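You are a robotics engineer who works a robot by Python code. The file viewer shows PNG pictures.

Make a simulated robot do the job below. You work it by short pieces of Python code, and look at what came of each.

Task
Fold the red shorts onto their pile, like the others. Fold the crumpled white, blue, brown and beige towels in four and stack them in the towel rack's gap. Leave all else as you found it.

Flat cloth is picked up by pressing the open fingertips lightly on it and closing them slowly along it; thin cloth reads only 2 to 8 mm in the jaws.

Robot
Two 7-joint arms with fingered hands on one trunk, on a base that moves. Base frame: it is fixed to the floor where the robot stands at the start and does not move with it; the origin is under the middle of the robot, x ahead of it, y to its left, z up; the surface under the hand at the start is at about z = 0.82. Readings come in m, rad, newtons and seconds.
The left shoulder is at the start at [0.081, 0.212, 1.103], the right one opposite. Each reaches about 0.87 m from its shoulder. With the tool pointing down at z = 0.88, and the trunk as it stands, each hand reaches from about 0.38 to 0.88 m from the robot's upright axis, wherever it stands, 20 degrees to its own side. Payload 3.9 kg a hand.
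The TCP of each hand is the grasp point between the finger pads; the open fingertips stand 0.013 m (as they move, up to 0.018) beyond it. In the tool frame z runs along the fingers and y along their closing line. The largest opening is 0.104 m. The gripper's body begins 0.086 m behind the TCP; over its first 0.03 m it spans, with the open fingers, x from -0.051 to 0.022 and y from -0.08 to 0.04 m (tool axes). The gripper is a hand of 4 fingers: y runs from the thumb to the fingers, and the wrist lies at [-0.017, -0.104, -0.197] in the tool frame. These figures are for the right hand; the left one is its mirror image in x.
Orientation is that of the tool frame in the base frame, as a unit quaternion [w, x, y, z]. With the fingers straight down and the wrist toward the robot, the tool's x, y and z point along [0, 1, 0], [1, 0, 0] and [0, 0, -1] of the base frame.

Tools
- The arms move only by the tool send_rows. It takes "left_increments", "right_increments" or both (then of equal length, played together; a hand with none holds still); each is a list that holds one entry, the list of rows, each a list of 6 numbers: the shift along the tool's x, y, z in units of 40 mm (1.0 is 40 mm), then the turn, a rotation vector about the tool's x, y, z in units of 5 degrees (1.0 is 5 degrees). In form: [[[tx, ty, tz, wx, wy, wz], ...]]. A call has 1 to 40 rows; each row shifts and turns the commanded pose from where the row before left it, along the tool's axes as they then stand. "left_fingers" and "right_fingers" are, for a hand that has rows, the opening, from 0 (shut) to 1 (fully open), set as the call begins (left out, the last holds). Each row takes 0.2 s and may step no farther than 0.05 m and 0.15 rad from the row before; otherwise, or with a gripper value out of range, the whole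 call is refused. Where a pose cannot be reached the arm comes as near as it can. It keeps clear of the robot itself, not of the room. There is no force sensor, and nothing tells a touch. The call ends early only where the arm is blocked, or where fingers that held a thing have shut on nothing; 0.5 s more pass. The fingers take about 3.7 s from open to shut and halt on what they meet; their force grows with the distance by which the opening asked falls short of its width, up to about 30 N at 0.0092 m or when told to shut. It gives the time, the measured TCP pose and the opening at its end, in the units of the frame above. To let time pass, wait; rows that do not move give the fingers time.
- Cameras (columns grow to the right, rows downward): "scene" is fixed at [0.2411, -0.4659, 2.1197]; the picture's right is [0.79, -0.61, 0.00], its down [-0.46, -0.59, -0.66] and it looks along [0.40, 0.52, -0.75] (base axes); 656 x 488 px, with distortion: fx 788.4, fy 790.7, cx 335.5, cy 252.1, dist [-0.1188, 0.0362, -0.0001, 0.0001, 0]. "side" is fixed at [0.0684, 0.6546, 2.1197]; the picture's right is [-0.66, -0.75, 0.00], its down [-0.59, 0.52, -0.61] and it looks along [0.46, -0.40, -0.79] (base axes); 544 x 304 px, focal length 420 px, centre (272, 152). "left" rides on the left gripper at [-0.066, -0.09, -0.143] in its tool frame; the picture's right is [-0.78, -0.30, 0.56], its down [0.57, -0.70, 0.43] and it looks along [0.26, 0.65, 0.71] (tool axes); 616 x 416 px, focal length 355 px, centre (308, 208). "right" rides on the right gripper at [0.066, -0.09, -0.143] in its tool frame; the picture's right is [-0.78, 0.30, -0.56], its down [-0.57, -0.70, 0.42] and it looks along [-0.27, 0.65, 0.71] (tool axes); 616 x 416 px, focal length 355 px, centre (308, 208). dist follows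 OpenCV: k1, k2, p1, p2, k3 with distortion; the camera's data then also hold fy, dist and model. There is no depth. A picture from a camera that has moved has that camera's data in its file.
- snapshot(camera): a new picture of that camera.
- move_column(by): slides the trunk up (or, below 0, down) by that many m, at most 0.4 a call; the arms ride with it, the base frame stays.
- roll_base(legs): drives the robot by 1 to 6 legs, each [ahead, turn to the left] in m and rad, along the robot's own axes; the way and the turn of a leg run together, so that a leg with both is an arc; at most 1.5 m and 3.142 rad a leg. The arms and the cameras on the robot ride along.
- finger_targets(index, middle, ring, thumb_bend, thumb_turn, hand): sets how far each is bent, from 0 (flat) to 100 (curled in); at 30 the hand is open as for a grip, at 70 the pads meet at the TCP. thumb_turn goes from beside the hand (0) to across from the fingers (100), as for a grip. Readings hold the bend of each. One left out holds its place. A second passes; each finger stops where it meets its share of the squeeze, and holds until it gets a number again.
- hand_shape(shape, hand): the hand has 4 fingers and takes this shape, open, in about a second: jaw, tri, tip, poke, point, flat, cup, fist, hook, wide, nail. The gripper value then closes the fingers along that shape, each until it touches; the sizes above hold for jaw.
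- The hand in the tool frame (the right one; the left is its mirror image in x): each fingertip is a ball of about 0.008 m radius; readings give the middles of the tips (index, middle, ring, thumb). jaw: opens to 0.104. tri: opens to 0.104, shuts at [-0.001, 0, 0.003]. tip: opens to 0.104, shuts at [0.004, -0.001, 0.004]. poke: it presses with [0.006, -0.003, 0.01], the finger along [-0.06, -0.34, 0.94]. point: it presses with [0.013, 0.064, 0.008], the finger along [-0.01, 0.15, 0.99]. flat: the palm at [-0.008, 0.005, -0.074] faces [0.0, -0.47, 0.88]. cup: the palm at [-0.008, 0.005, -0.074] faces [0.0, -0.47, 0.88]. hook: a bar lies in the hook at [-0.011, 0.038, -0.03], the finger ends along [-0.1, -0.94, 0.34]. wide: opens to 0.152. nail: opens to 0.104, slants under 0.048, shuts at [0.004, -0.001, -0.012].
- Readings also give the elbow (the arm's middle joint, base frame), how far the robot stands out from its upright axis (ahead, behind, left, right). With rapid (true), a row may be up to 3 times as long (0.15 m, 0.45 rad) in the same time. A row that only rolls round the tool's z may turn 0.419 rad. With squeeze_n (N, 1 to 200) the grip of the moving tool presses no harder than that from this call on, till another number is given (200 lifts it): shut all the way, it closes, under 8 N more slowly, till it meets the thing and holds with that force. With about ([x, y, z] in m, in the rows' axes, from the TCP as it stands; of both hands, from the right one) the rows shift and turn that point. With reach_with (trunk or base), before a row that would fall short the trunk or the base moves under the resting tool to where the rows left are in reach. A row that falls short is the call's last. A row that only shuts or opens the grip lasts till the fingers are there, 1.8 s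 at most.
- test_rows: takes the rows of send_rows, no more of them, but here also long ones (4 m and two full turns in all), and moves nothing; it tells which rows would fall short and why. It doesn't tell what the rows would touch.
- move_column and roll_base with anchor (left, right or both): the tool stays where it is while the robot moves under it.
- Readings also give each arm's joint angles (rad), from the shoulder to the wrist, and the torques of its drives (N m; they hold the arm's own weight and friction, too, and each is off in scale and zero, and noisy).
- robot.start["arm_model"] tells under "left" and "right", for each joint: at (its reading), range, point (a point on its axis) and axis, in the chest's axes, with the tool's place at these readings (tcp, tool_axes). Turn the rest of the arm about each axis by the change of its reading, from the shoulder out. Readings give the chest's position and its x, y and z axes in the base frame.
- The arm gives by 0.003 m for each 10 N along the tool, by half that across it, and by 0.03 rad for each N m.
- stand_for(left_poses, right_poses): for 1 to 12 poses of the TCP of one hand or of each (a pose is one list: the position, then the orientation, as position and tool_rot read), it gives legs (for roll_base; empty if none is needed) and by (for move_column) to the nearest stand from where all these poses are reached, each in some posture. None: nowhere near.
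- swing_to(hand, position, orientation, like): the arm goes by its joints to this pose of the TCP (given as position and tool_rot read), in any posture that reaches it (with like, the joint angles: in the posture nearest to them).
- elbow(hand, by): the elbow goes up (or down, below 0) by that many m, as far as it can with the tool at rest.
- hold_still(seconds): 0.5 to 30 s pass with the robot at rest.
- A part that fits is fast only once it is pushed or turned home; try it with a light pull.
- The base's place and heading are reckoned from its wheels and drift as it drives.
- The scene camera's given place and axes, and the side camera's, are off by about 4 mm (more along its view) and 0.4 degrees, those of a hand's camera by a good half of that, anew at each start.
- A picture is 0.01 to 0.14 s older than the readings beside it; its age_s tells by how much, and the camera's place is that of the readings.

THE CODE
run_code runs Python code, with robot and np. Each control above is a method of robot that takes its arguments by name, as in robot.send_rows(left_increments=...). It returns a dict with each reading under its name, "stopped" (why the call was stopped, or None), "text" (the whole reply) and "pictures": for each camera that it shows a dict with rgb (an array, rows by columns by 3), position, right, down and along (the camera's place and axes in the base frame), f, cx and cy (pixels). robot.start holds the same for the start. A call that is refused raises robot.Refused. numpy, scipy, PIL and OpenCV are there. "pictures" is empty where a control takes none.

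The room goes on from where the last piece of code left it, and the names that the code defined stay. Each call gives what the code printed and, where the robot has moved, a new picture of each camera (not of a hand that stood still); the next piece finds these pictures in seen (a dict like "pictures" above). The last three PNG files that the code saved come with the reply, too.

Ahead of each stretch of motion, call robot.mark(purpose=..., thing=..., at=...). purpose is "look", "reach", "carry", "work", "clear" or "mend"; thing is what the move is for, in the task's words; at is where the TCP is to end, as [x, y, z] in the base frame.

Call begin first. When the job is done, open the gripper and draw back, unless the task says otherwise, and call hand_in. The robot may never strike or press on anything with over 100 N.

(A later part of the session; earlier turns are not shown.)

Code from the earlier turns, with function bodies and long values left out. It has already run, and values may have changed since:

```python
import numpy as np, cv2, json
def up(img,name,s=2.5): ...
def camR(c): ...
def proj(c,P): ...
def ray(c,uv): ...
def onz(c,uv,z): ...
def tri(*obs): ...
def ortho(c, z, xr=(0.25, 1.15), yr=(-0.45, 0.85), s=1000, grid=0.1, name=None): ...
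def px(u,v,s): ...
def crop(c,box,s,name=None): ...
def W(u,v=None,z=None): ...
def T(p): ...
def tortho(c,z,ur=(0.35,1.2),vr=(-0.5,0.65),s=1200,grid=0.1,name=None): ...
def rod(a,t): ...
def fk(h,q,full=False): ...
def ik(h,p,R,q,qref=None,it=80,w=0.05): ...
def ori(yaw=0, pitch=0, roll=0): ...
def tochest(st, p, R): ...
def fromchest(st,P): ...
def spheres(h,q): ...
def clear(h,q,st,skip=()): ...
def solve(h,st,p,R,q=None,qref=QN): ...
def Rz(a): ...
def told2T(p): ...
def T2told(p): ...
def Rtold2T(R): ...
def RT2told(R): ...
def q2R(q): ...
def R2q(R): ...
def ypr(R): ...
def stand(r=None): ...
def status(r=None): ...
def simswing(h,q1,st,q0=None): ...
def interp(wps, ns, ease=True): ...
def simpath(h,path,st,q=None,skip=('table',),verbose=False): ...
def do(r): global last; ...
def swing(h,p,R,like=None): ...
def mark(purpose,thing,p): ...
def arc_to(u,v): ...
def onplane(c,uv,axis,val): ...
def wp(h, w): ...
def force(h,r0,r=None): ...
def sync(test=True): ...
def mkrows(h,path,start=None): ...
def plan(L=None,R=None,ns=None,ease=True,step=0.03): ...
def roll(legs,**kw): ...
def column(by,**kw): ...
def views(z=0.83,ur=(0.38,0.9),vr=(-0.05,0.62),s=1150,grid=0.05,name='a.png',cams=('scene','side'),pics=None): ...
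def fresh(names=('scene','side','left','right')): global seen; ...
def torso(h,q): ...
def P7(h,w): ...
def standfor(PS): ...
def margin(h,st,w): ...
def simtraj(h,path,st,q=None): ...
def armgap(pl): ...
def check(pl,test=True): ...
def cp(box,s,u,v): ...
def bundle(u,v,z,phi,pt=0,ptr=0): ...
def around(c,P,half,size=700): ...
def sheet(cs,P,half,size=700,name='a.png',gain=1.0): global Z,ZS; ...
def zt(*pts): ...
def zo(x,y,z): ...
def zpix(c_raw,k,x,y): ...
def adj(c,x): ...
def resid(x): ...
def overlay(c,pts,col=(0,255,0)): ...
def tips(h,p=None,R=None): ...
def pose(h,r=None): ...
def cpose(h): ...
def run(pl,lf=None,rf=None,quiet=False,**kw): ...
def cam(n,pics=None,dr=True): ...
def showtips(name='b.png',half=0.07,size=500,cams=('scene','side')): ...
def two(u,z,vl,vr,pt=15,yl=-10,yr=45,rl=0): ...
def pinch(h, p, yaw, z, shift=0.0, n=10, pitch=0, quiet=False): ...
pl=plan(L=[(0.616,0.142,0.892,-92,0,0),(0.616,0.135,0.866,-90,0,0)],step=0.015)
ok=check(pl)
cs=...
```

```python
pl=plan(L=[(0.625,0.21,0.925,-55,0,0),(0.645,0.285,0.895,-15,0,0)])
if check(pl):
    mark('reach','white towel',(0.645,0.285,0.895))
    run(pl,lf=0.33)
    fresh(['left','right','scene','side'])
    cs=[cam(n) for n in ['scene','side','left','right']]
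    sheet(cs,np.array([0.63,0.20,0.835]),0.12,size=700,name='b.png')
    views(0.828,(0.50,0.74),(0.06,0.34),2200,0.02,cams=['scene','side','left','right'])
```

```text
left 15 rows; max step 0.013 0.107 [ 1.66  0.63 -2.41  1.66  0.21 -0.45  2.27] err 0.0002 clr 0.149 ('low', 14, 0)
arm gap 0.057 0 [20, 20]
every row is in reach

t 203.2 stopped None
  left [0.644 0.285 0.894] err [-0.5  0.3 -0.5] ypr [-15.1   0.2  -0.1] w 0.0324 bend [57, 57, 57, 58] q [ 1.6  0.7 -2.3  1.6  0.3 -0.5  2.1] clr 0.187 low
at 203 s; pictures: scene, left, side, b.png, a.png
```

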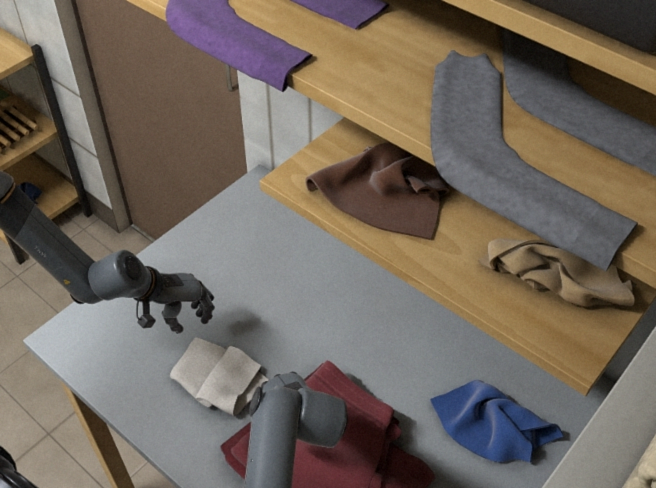

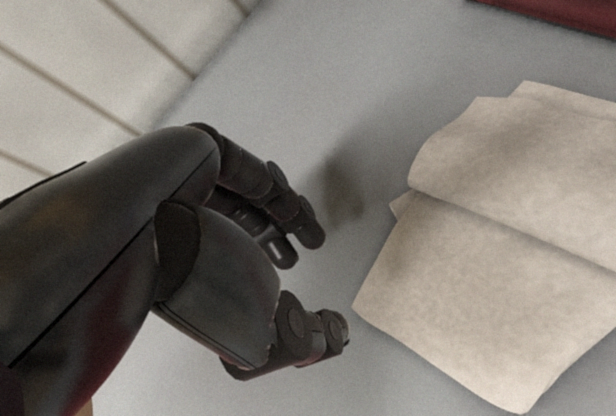

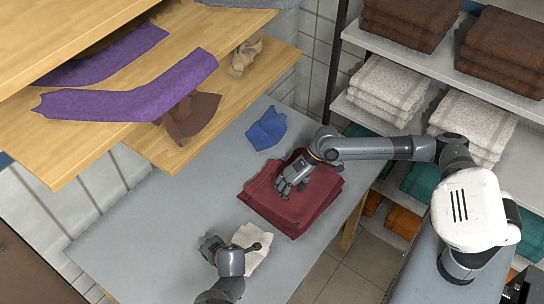

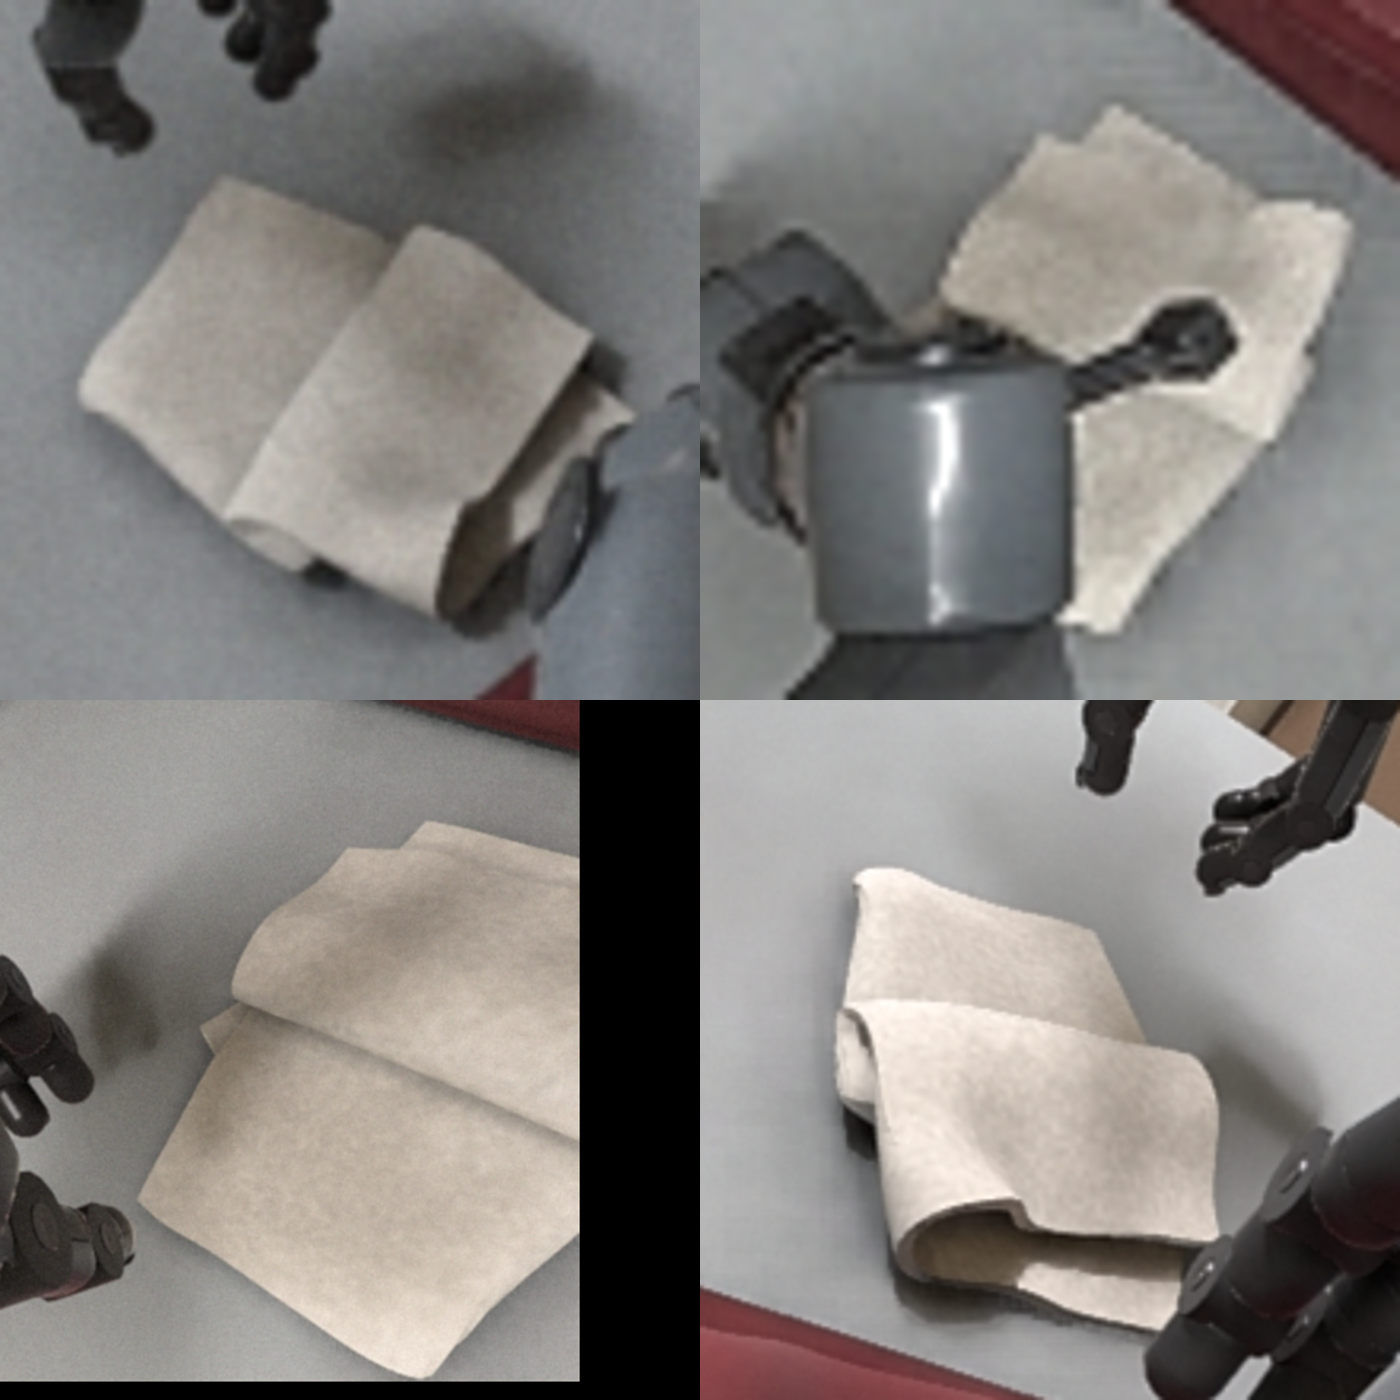

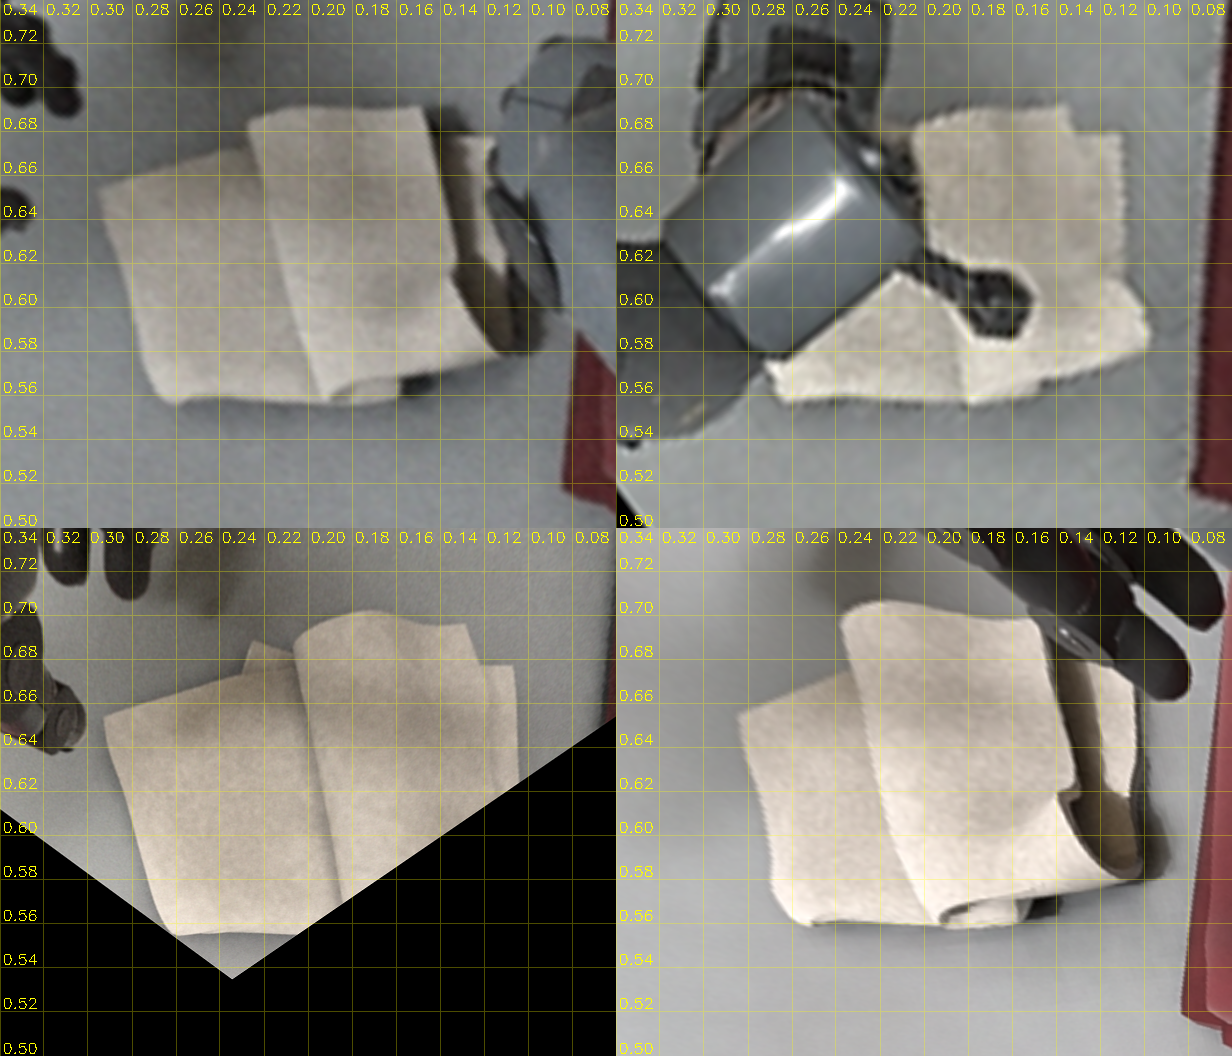

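```python
sheet(cs,np.array([0.63,0.20,0.835]),0.12,size=700,name='b.png')
print('inner top',zt((590,333),(1040,135),(348,849),(1220,1240)))
print('outer top',zt((636,418),(1115,103),(427,821)))
print('inner bottom',zt((222,176),(138,1198),(1095,929)))
print('kink',zt((465,503),(1258,203),(1022,1200)))
print('kink2',zt((483,497),(1032,1229)))
print('tube',zt((440,615),(1350,225),(905,1270)))
print('zfold far',zt((412,228),(943,290),(233,985),(1190,1053)))
print('zfold near',zt((228,517),(1272,438),(845,1005)))
```

```text
inner top (array([0.686, 0.14 , 0.843]), array([0.003, 0.002, 0.003, 0.003]))
outer top (array([0.675, 0.112, 0.834]), array([0.   , 0.002, 0.002]))
inner bottom (array([0.657, 0.294, 0.824]), array([0.004, 0.001, 0.003]))
kink (array([0.606, 0.121, 0.852]), array([0.002, 0.001, 0.002]))
kink2 (array([0.623, 0.132, 0.826]), array([0.002, 0.002]))
tube (array([0.579, 0.103, 0.835]), array([0.005, 0.001, 0.004]))
zfold far (array([0.673, 0.21 , 0.853]), array([0.004, 0.002, 0.002, 0.004]))
zfold near (array([0.555, 0.183, 0.839]), array([0.002, 0.002, 0.002]))
at 203 s; pictures: b.png
```

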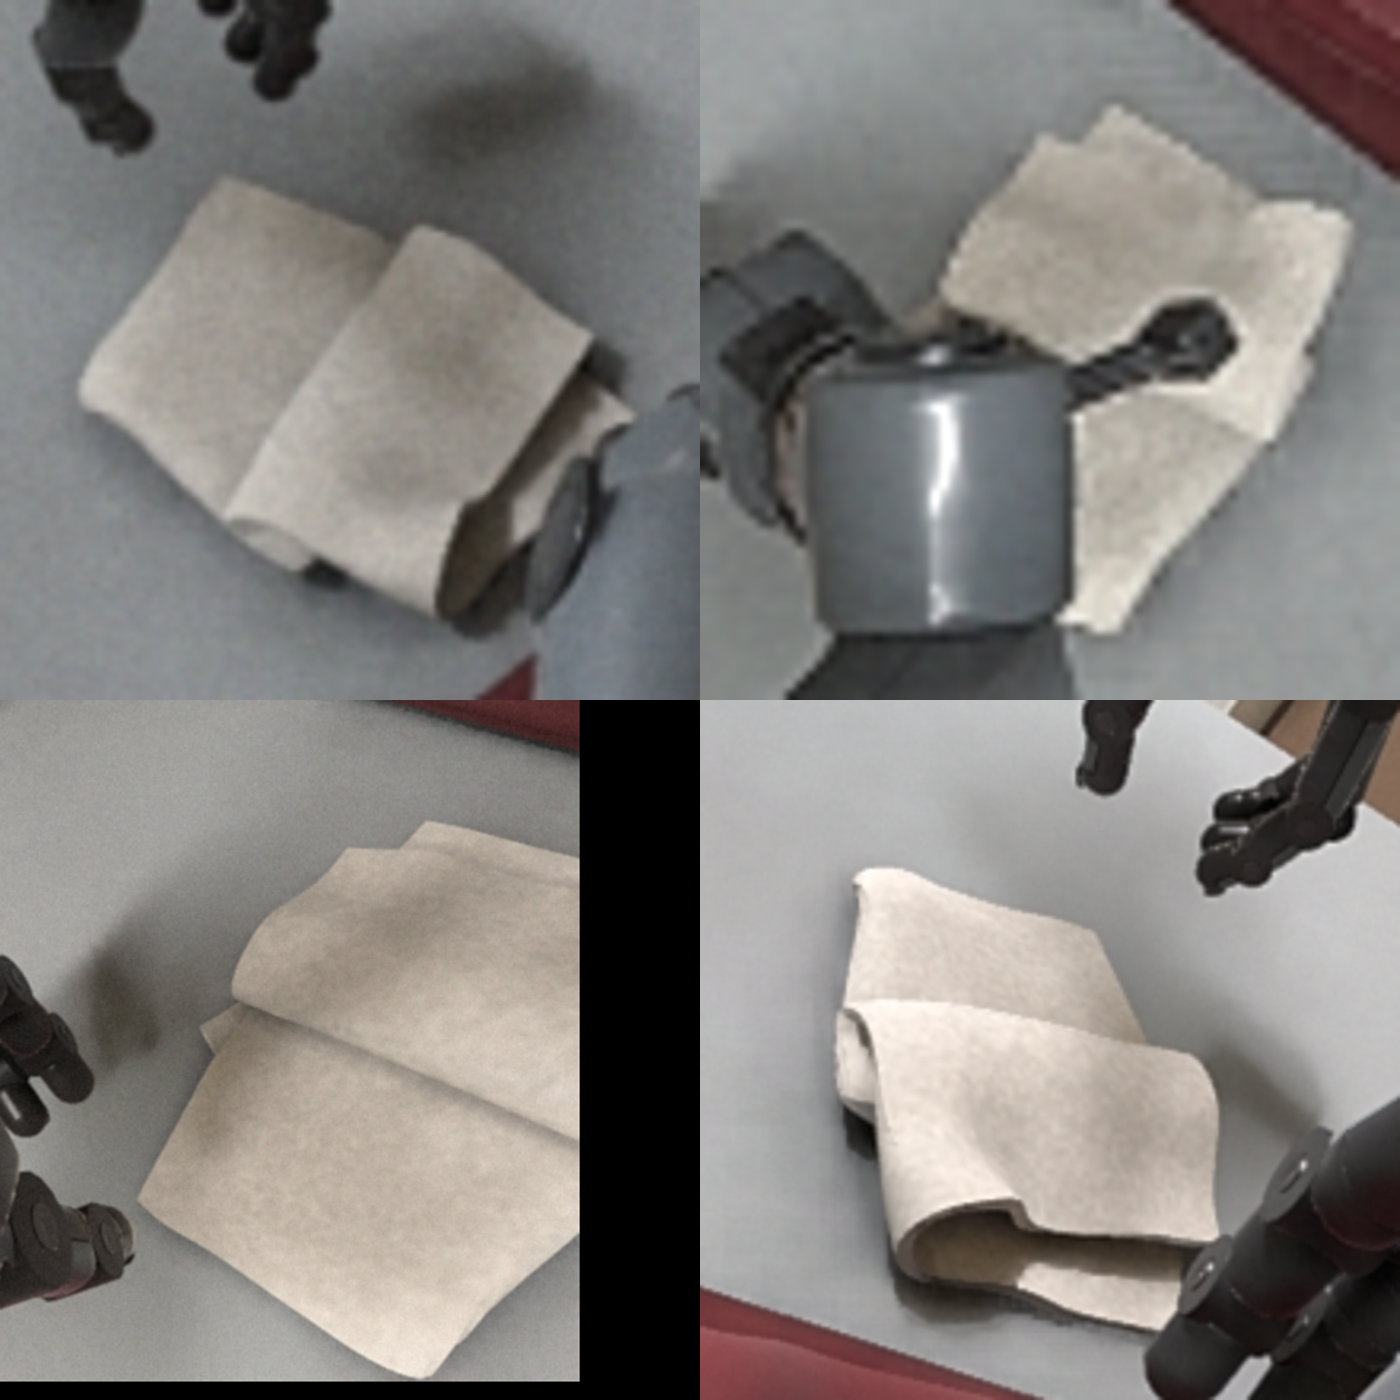

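```python
pl=plan(L=[(0.657,0.268,0.862,-4,2,0),(0.659,0.266,0.8365,0,2,0)])
if check(pl):
    mark('mend','white towel',(0.659,0.266,0.8365))
    run(pl)
    ws,ns=pinch('left',(0.659,0.266),0,0.8365,-0.017,9,2)
    run(plan(L=ws,ns=ns,ease=False),lf=0)
    pl=plan(L=[(0.640,0.27,0.87,0,2,0),(0.61,0.31,0.95,-5,10,0)])
    check(pl); run(pl)
    fresh(['left','right','scene','side'])
    cs=[cam(n) for n in ['scene','side','left','right']]
    sheet(cs,np.array([0.62,0.23,0.87]),0.15,size=700)
```

```text
left 5 rows; max step 0.015 0.077 [ 1.42  0.5  -2.24  1.48  0.39 -0.7   2.22] err 0.0 clr 0.194 ('low', 18, 0)
arm gap 0.139 4 [21, 20]
every row is in reach

t 204.7 stopped None
  left [0.659 0.266 0.839] err [-0.3  0.2  2.5] ypr [0.1 2.1 0.2] w 0.0331 bend [57, 57, 57, 58] q [ 1.4  0.5 -2.2  1.5  0.4 -0.7  2.1] clr 0.219 low
t 207.0 stopped None
  left [0.642 0.264 0.839] err [-0.4 -1.6  2.6] ypr [0.1 2.1 0.1] w 0.0 bend [70, 71, 72, 70] q [ 1.4  0.6 -2.2  1.5  0.4 -0.7  2.2] clr 0.231 low
left 6 rows; max step 0.029 0.056 [ 1.55  0.92 -2.21  2.    0.1  -0.87  2.2 ] err 0.0 clr 0.201 ('low', 20, 4)
arm gap 0.142 0 [21, 20]
every row is in reach

t 208.8 stopped None
  left [0.61 0.31 0.95] err [-0.   0.1 -0.2] ypr [-4.9 10.   0.1] w 0.0 bend [70, 71, 71, 70] q [ 1.5  1.  -2.2  2.   0.1 -0.9  2.1] clr 0.197 low
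at 209 s; pictures: scene, left, side, a.png
```

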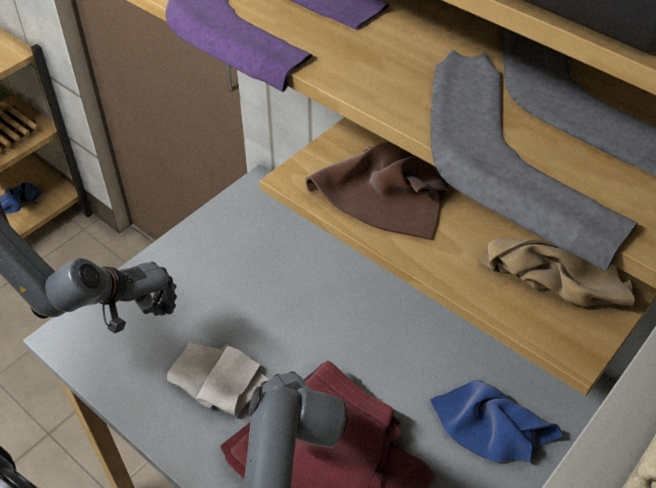

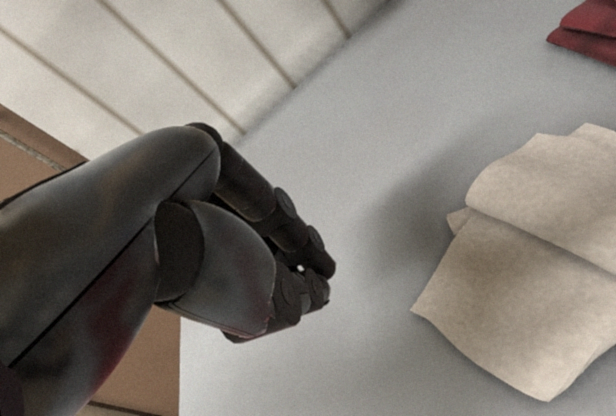

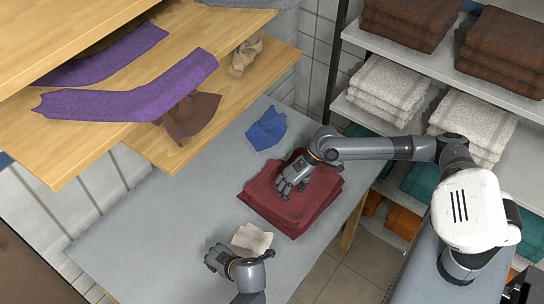

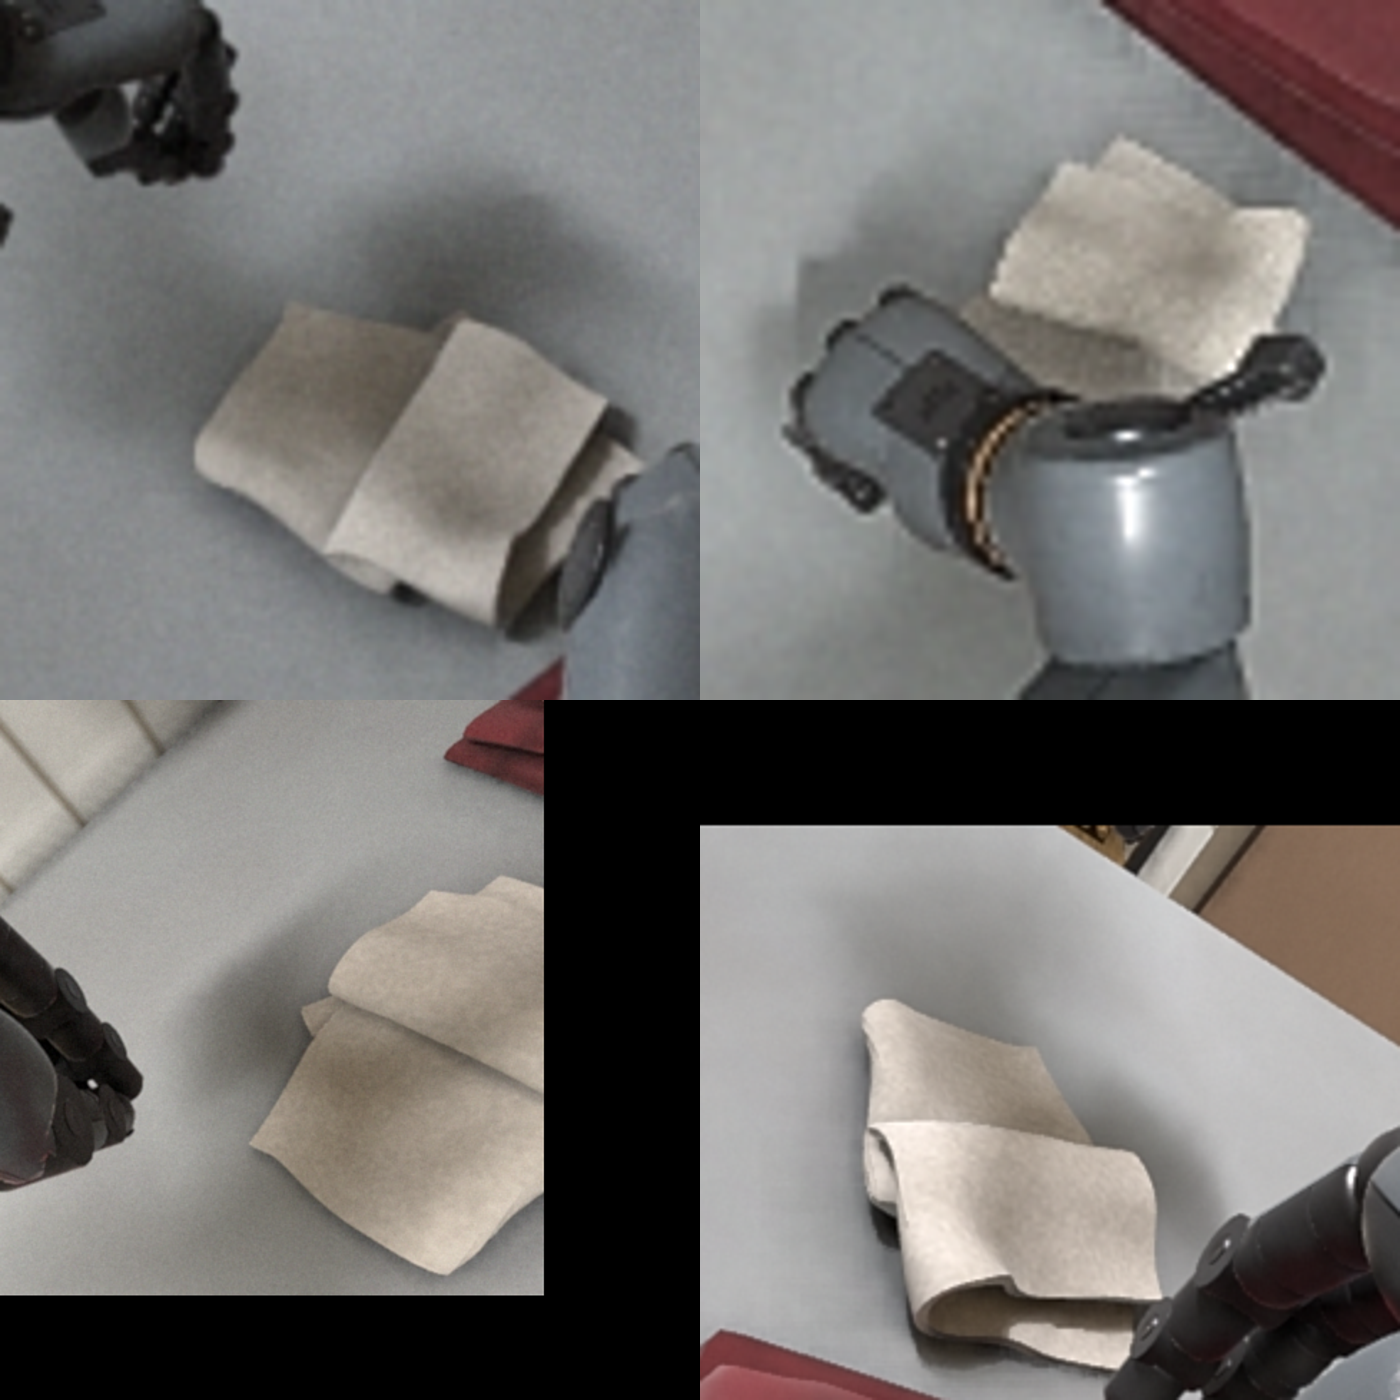

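```python
print(zt((290,301),(249,1145),(1036,1046)))
views(0.827,(0.50,0.74),(0.06,0.34),2200,0.02,cams=['scene','left'])
```

```text
(array([0.64 , 0.299, 0.821]), array([0.003, 0.001, 0.002]))
at 209 s; pictures: a.png
```

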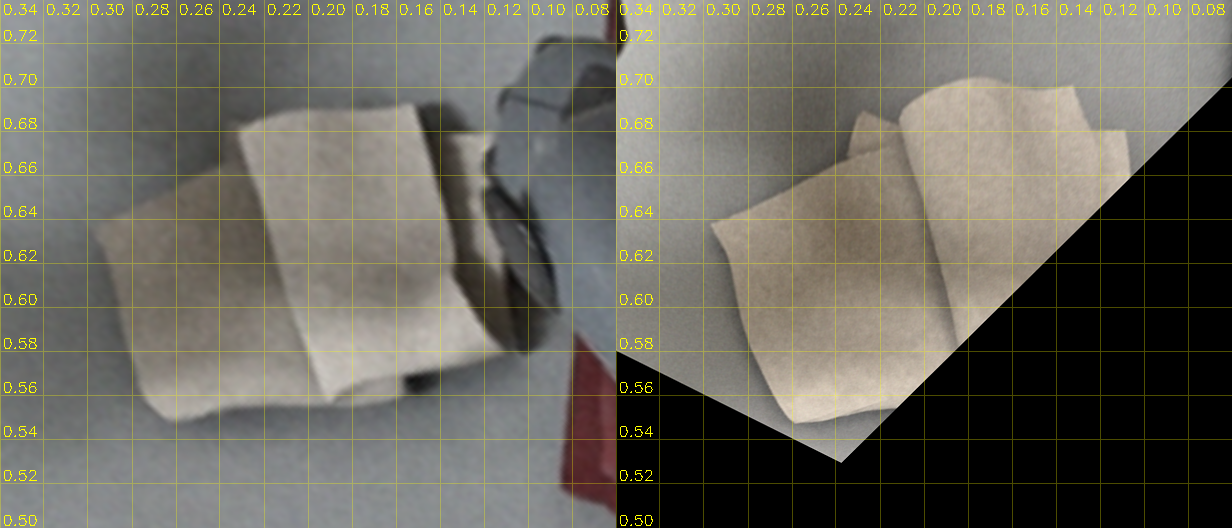

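```python
pl=plan(L=[(0.622,0.295,0.885,-55,5,0),(0.6275,0.288,0.856,-75,4,0),(0.6275,0.288,0.8355,-75,4,0)])
if check(pl):
    mark('mend','white towel',(0.6275,0.288,0.8355))
    run(pl,lf=0.33)
    ws,ns=pinch('left',(0.6275,0.288),-75,0.8355,0.017,9,4)
    run(plan(L=ws,ns=ns,ease=False),lf=0)
    fresh(['left','right'])
    sheet([cam('left'),cam('right')],np.array([0.63,0.27,0.835]),0.07,size=600)
```

```text
left 16 rows; max step 0.012 0.115 [ 1.07  0.7  -1.79  1.08 -0.41  0.51  1.46] err 0.0002 clr 0.203 ('low', 20, 0)
arm gap 0.212 12 [20, 20]
every row is in reach

t 212.5 stopped None
  left [0.627 0.287 0.838] err [-0.  -0.5  2.3] ypr [-74.9   4.1  -0.1] w 0.0351 bend [57, 57, 57, 55] q [ 1.1  0.7 -1.8  1.1 -0.3  0.5  1.4] clr 0.215 low
t 214.7 stopped None
  left [0.632 0.271 0.839] err [ 0.5 -0.5  3.6] ypr [-75.    4.2  -0.1] w 0.0 bend [70, 71, 72, 67] q [ 1.1  0.7 -1.8  1.  -0.3  0.5  1.4] clr 0.203 low
at 215 s; pictures: scene, left, side, a.png
```

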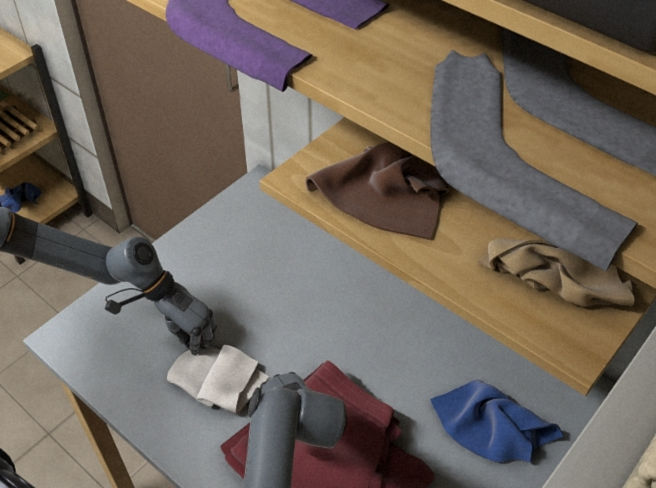

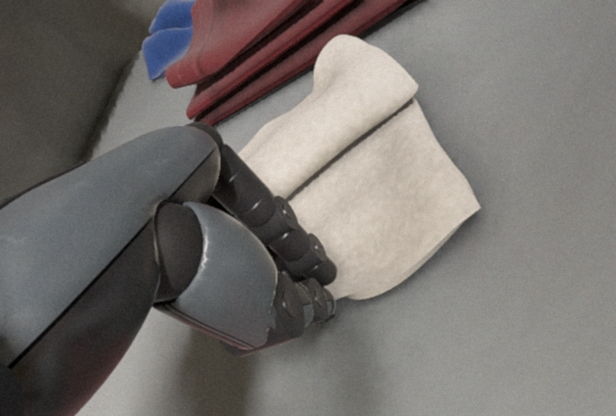

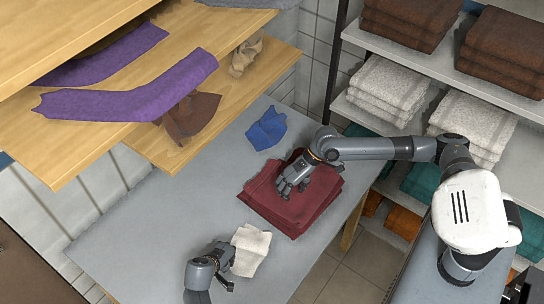

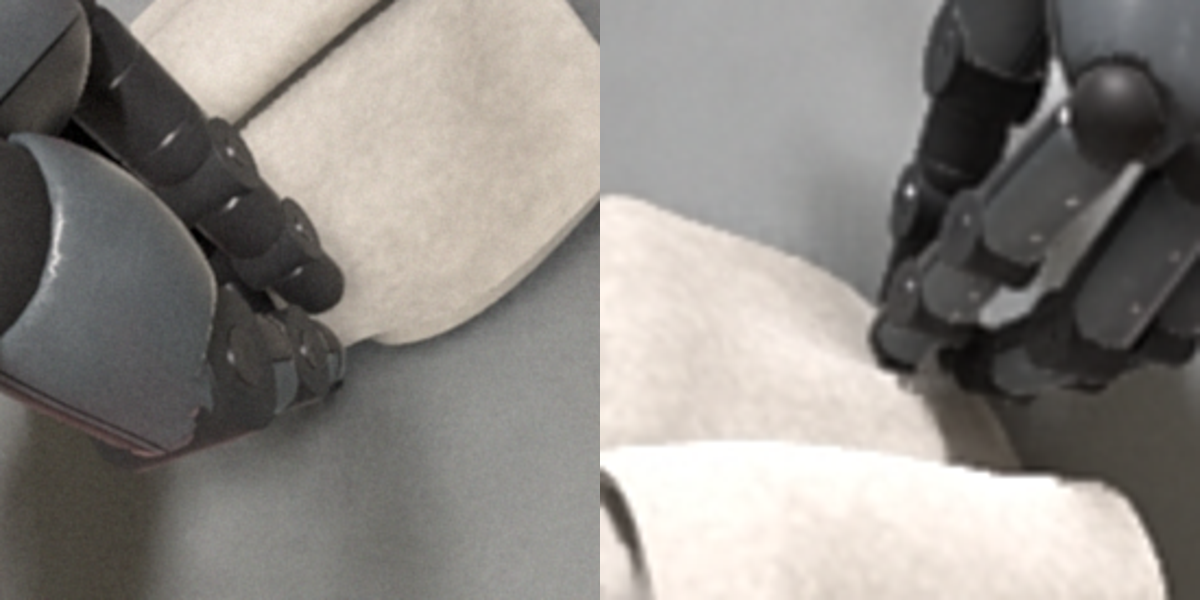

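```python
run(plan(L=[(0.628,0.275,0.862,-72,4,0)],ns=[3]))
fresh(['left','right','scene'])
sheet([cam('left'),cam('right'),cam('scene')],np.array([0.63,0.27,0.84]),0.07,size=600)
```

```text
t 216.0 stopped None
  left [0.628 0.274 0.862] err [-0.4 -1.1 -0.1] ypr [-72.1   4.1  -0. ] w 0.0 bend [73, 70, 72, 72] q [ 1.2  0.7 -1.8  1.2 -0.4  0.5  1.5] clr 0.204 low
at 216 s; pictures: scene, left, side, a.png
```

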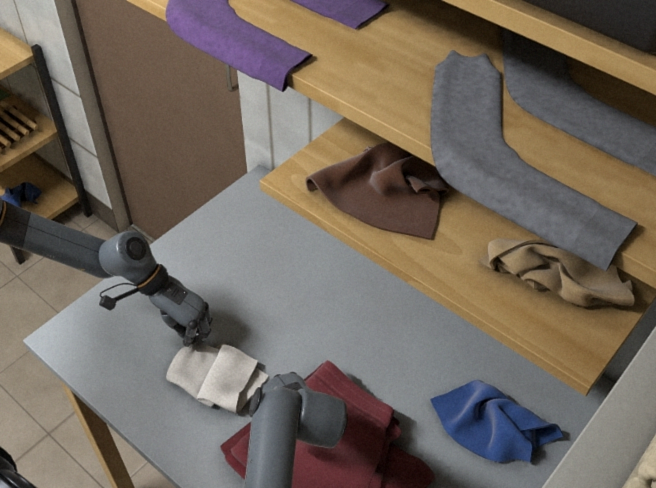

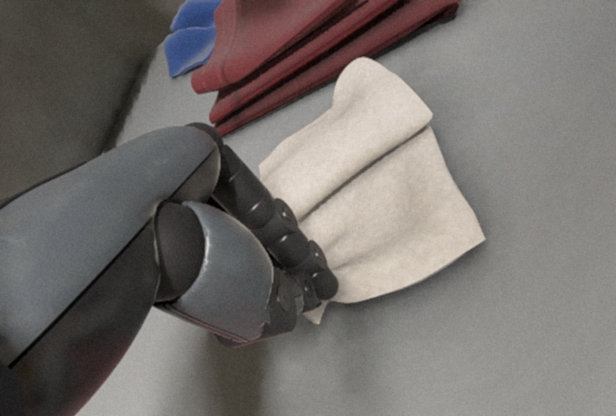

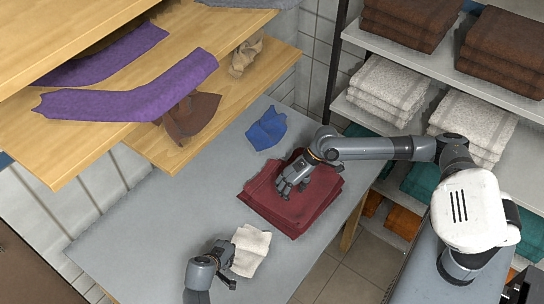

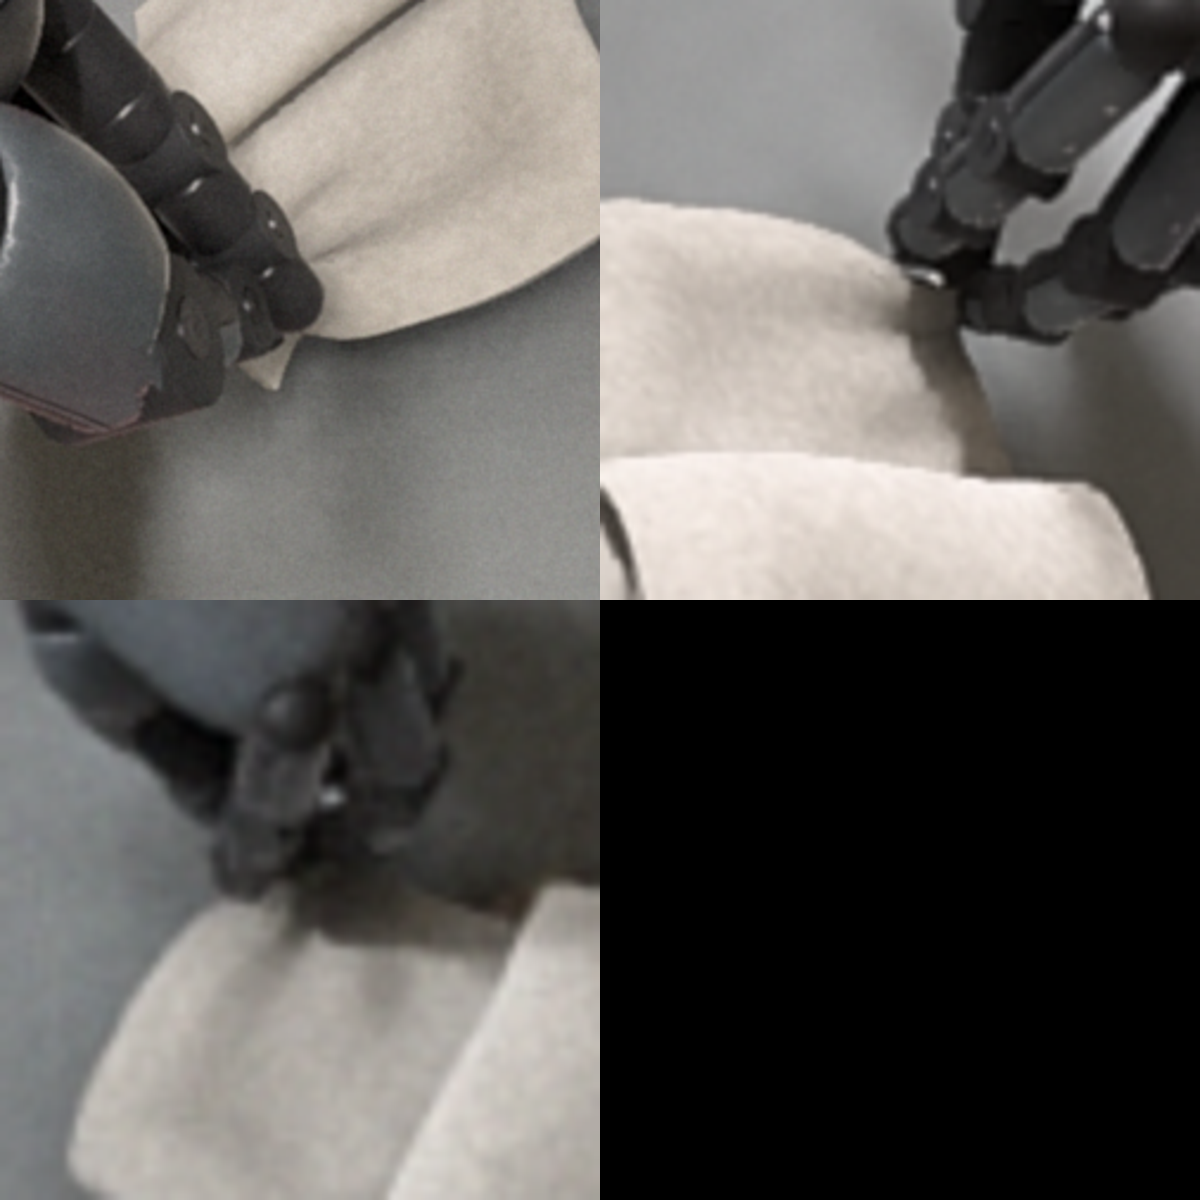

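```python
pl=plan(L=[(0.605,0.29,0.90,-55,5,0),(0.575,0.32,0.955,-30,10,0)],step=0.02)
if check(pl):
    run(pl)
    fresh(['left','right','scene','side'])
    cs=[cam(n) for n in ['scene','side','left','right']]
    sheet(cs,np.array([0.62,0.24,0.87]),0.15,size=700)
```

```text
left 9 rows; max step 0.017 0.108 [ 1.46  1.15 -2.18  2.01 -0.29 -0.45  2.04] err 0.0 clr 0.216 ('low', 15, 0)
arm gap 0.201 0 [20, 20]
every row is in reach

t 218.3 stopped None
  left [0.575 0.321 0.955] err [ 0.1  0.7 -0.2] ypr [-30.2   9.9   0. ] w 0.0 bend [73, 70, 72, 72] q [ 1.5  1.2 -2.2  2.  -0.3 -0.4  2. ] clr 0.223 low
at 219 s; pictures: scene, left, side, a.png
```

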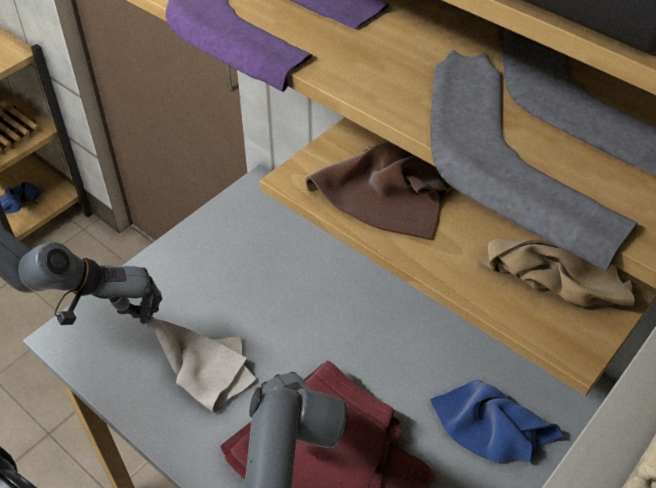

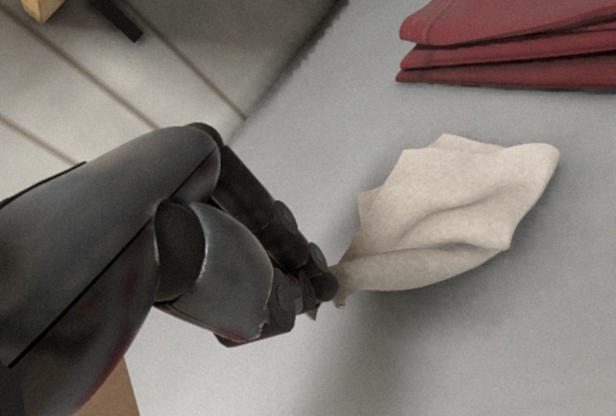

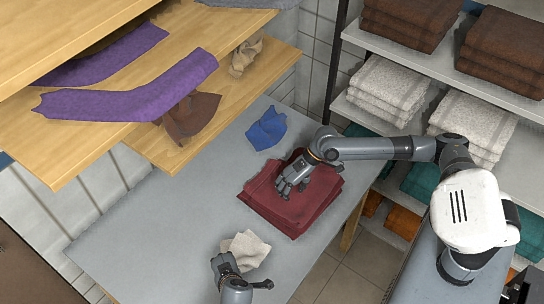

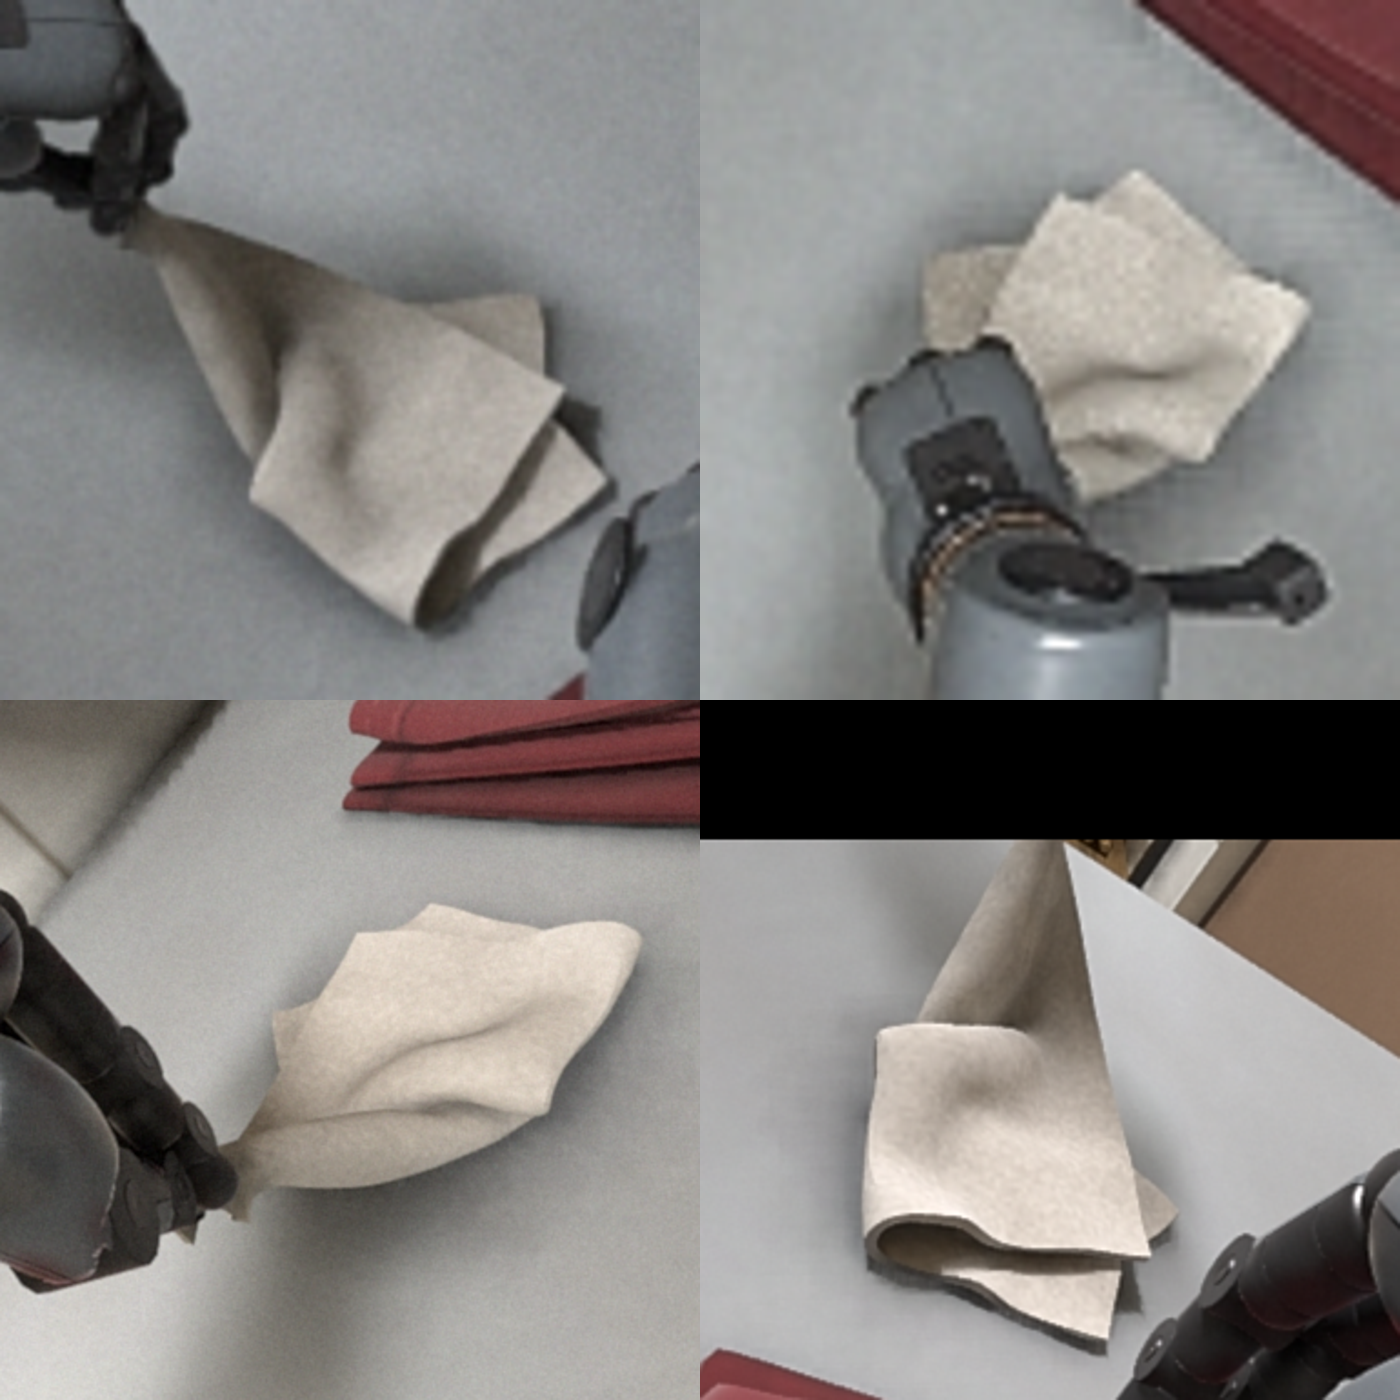

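```python
print('outer bottom',zt((537,295),(928,252),(273,1011),(1178,1218)))
print('inner top',zt((563,387),(1061,193),(357,933),(1149,1255)))
print('outer top',zt((610,483),(1137,170),(432,904),(1106,1340)))
views(0.826,(0.52,0.76),(0.08,0.36),2200,0.02,cams=['scene','side','left','right'])
```

```text
outer bottom (array([0.713, 0.22 , 0.833]), array([0.004, 0.002, 0.004, 0.005]))
inner top (array([0.677, 0.169, 0.85 ]), array([0.003, 0.001, 0.002, 0.003]))
outer top (array([0.663, 0.131, 0.83 ]), array([0.002, 0.003, 0.002, 0.002]))
at 219 s; pictures: a.png
```

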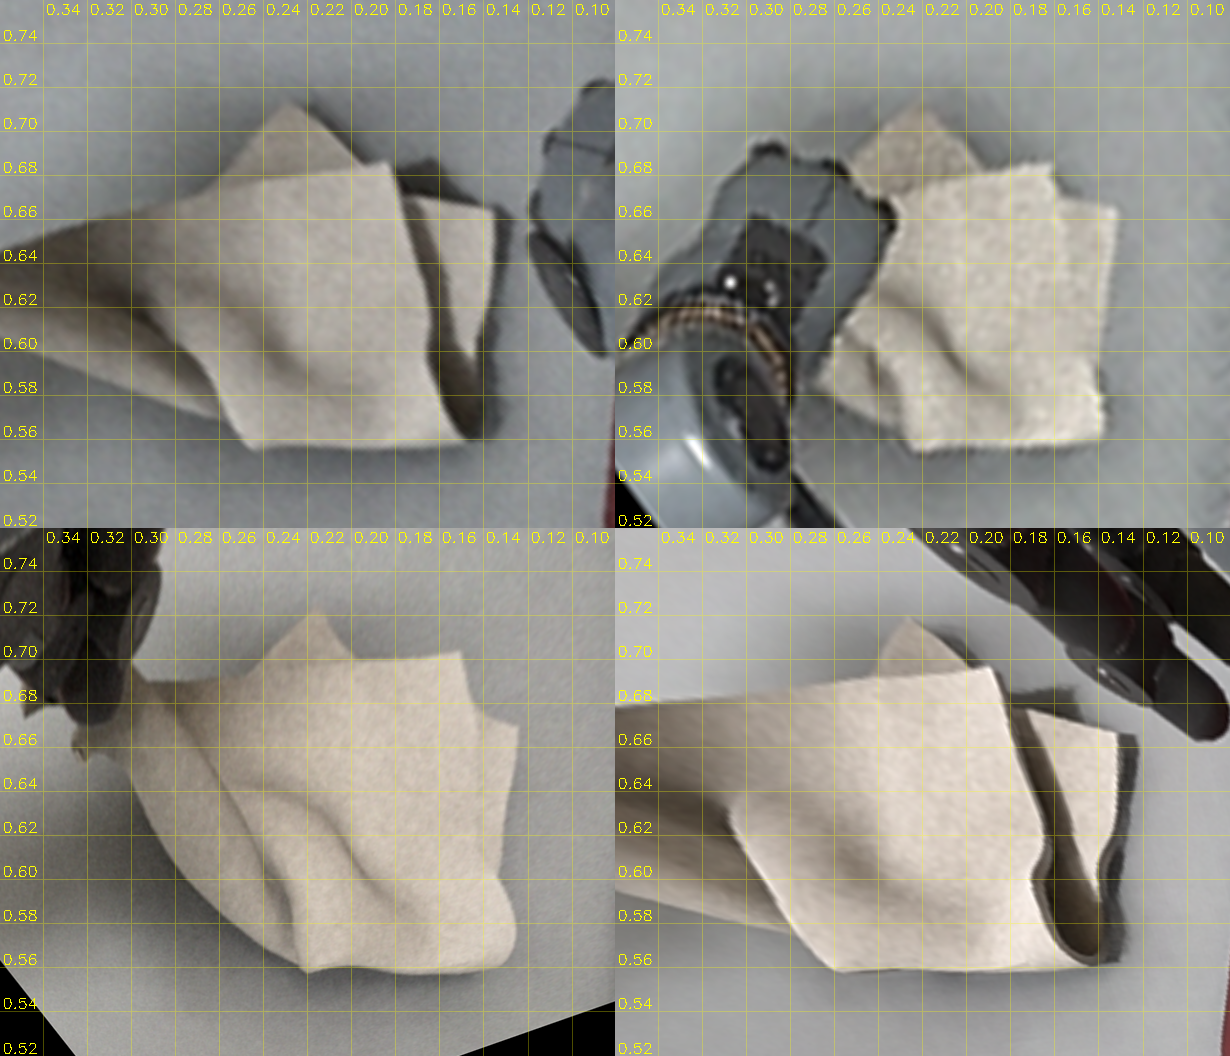

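```python
pl=plan(L=[(0.545,0.322,0.955,-25,12,0),(0.525,0.32,0.955,-20,15,0)],R=[(0.645,0.09,0.93,78,4,0),(0.685,0.17,0.895,88,4,0)])
if check(pl):
    mark('mend','white towel',(0.685,0.17,0.895))
    run(pl,rf=0.33)
    fresh(['left','right','scene','side'])
    views(0.826,(0.52,0.76),(0.08,0.36),2200,0.02,cams=['scene','side','left','right'])
```

```text
left 8 rows; max step 0.009 0.031 [ 1.36  1.2  -2.2   2.2  -0.39 -0.81  2.13] err 0.0001 clr 0.233 ('low', 19, 0)
right 8 rows; max step 0.034 0.066 [ 0.79  0.49 -0.75  1.18  1.47 -1.11 -1.03] err 0.0 clr 0.082 ('low', 15, 7)
arm gap 0.147 6 [20, 20]
every row is in reach

t 221.4 stopped None
  left [0.525 0.32  0.954] err [-0.3  0.1 -0.9] ypr [-20.2  15.   -0.2] w 0.0 bend [73, 69, 71, 74] q [ 1.3  1.2 -2.2  2.2 -0.4 -0.8  2.1] clr 0.277 low
  right [0.685 0.171 0.895] err [0.1 0.7 0.2] ypr [88.2  3.9 -0.4] w 0.0355 bend [57, 57, 57, 56] q [ 0.8  0.5 -0.7  1.2  1.5 -1.1 -1. ] clr 0.082 low
at 222 s; pictures: scene, right, left, side, a.png
```

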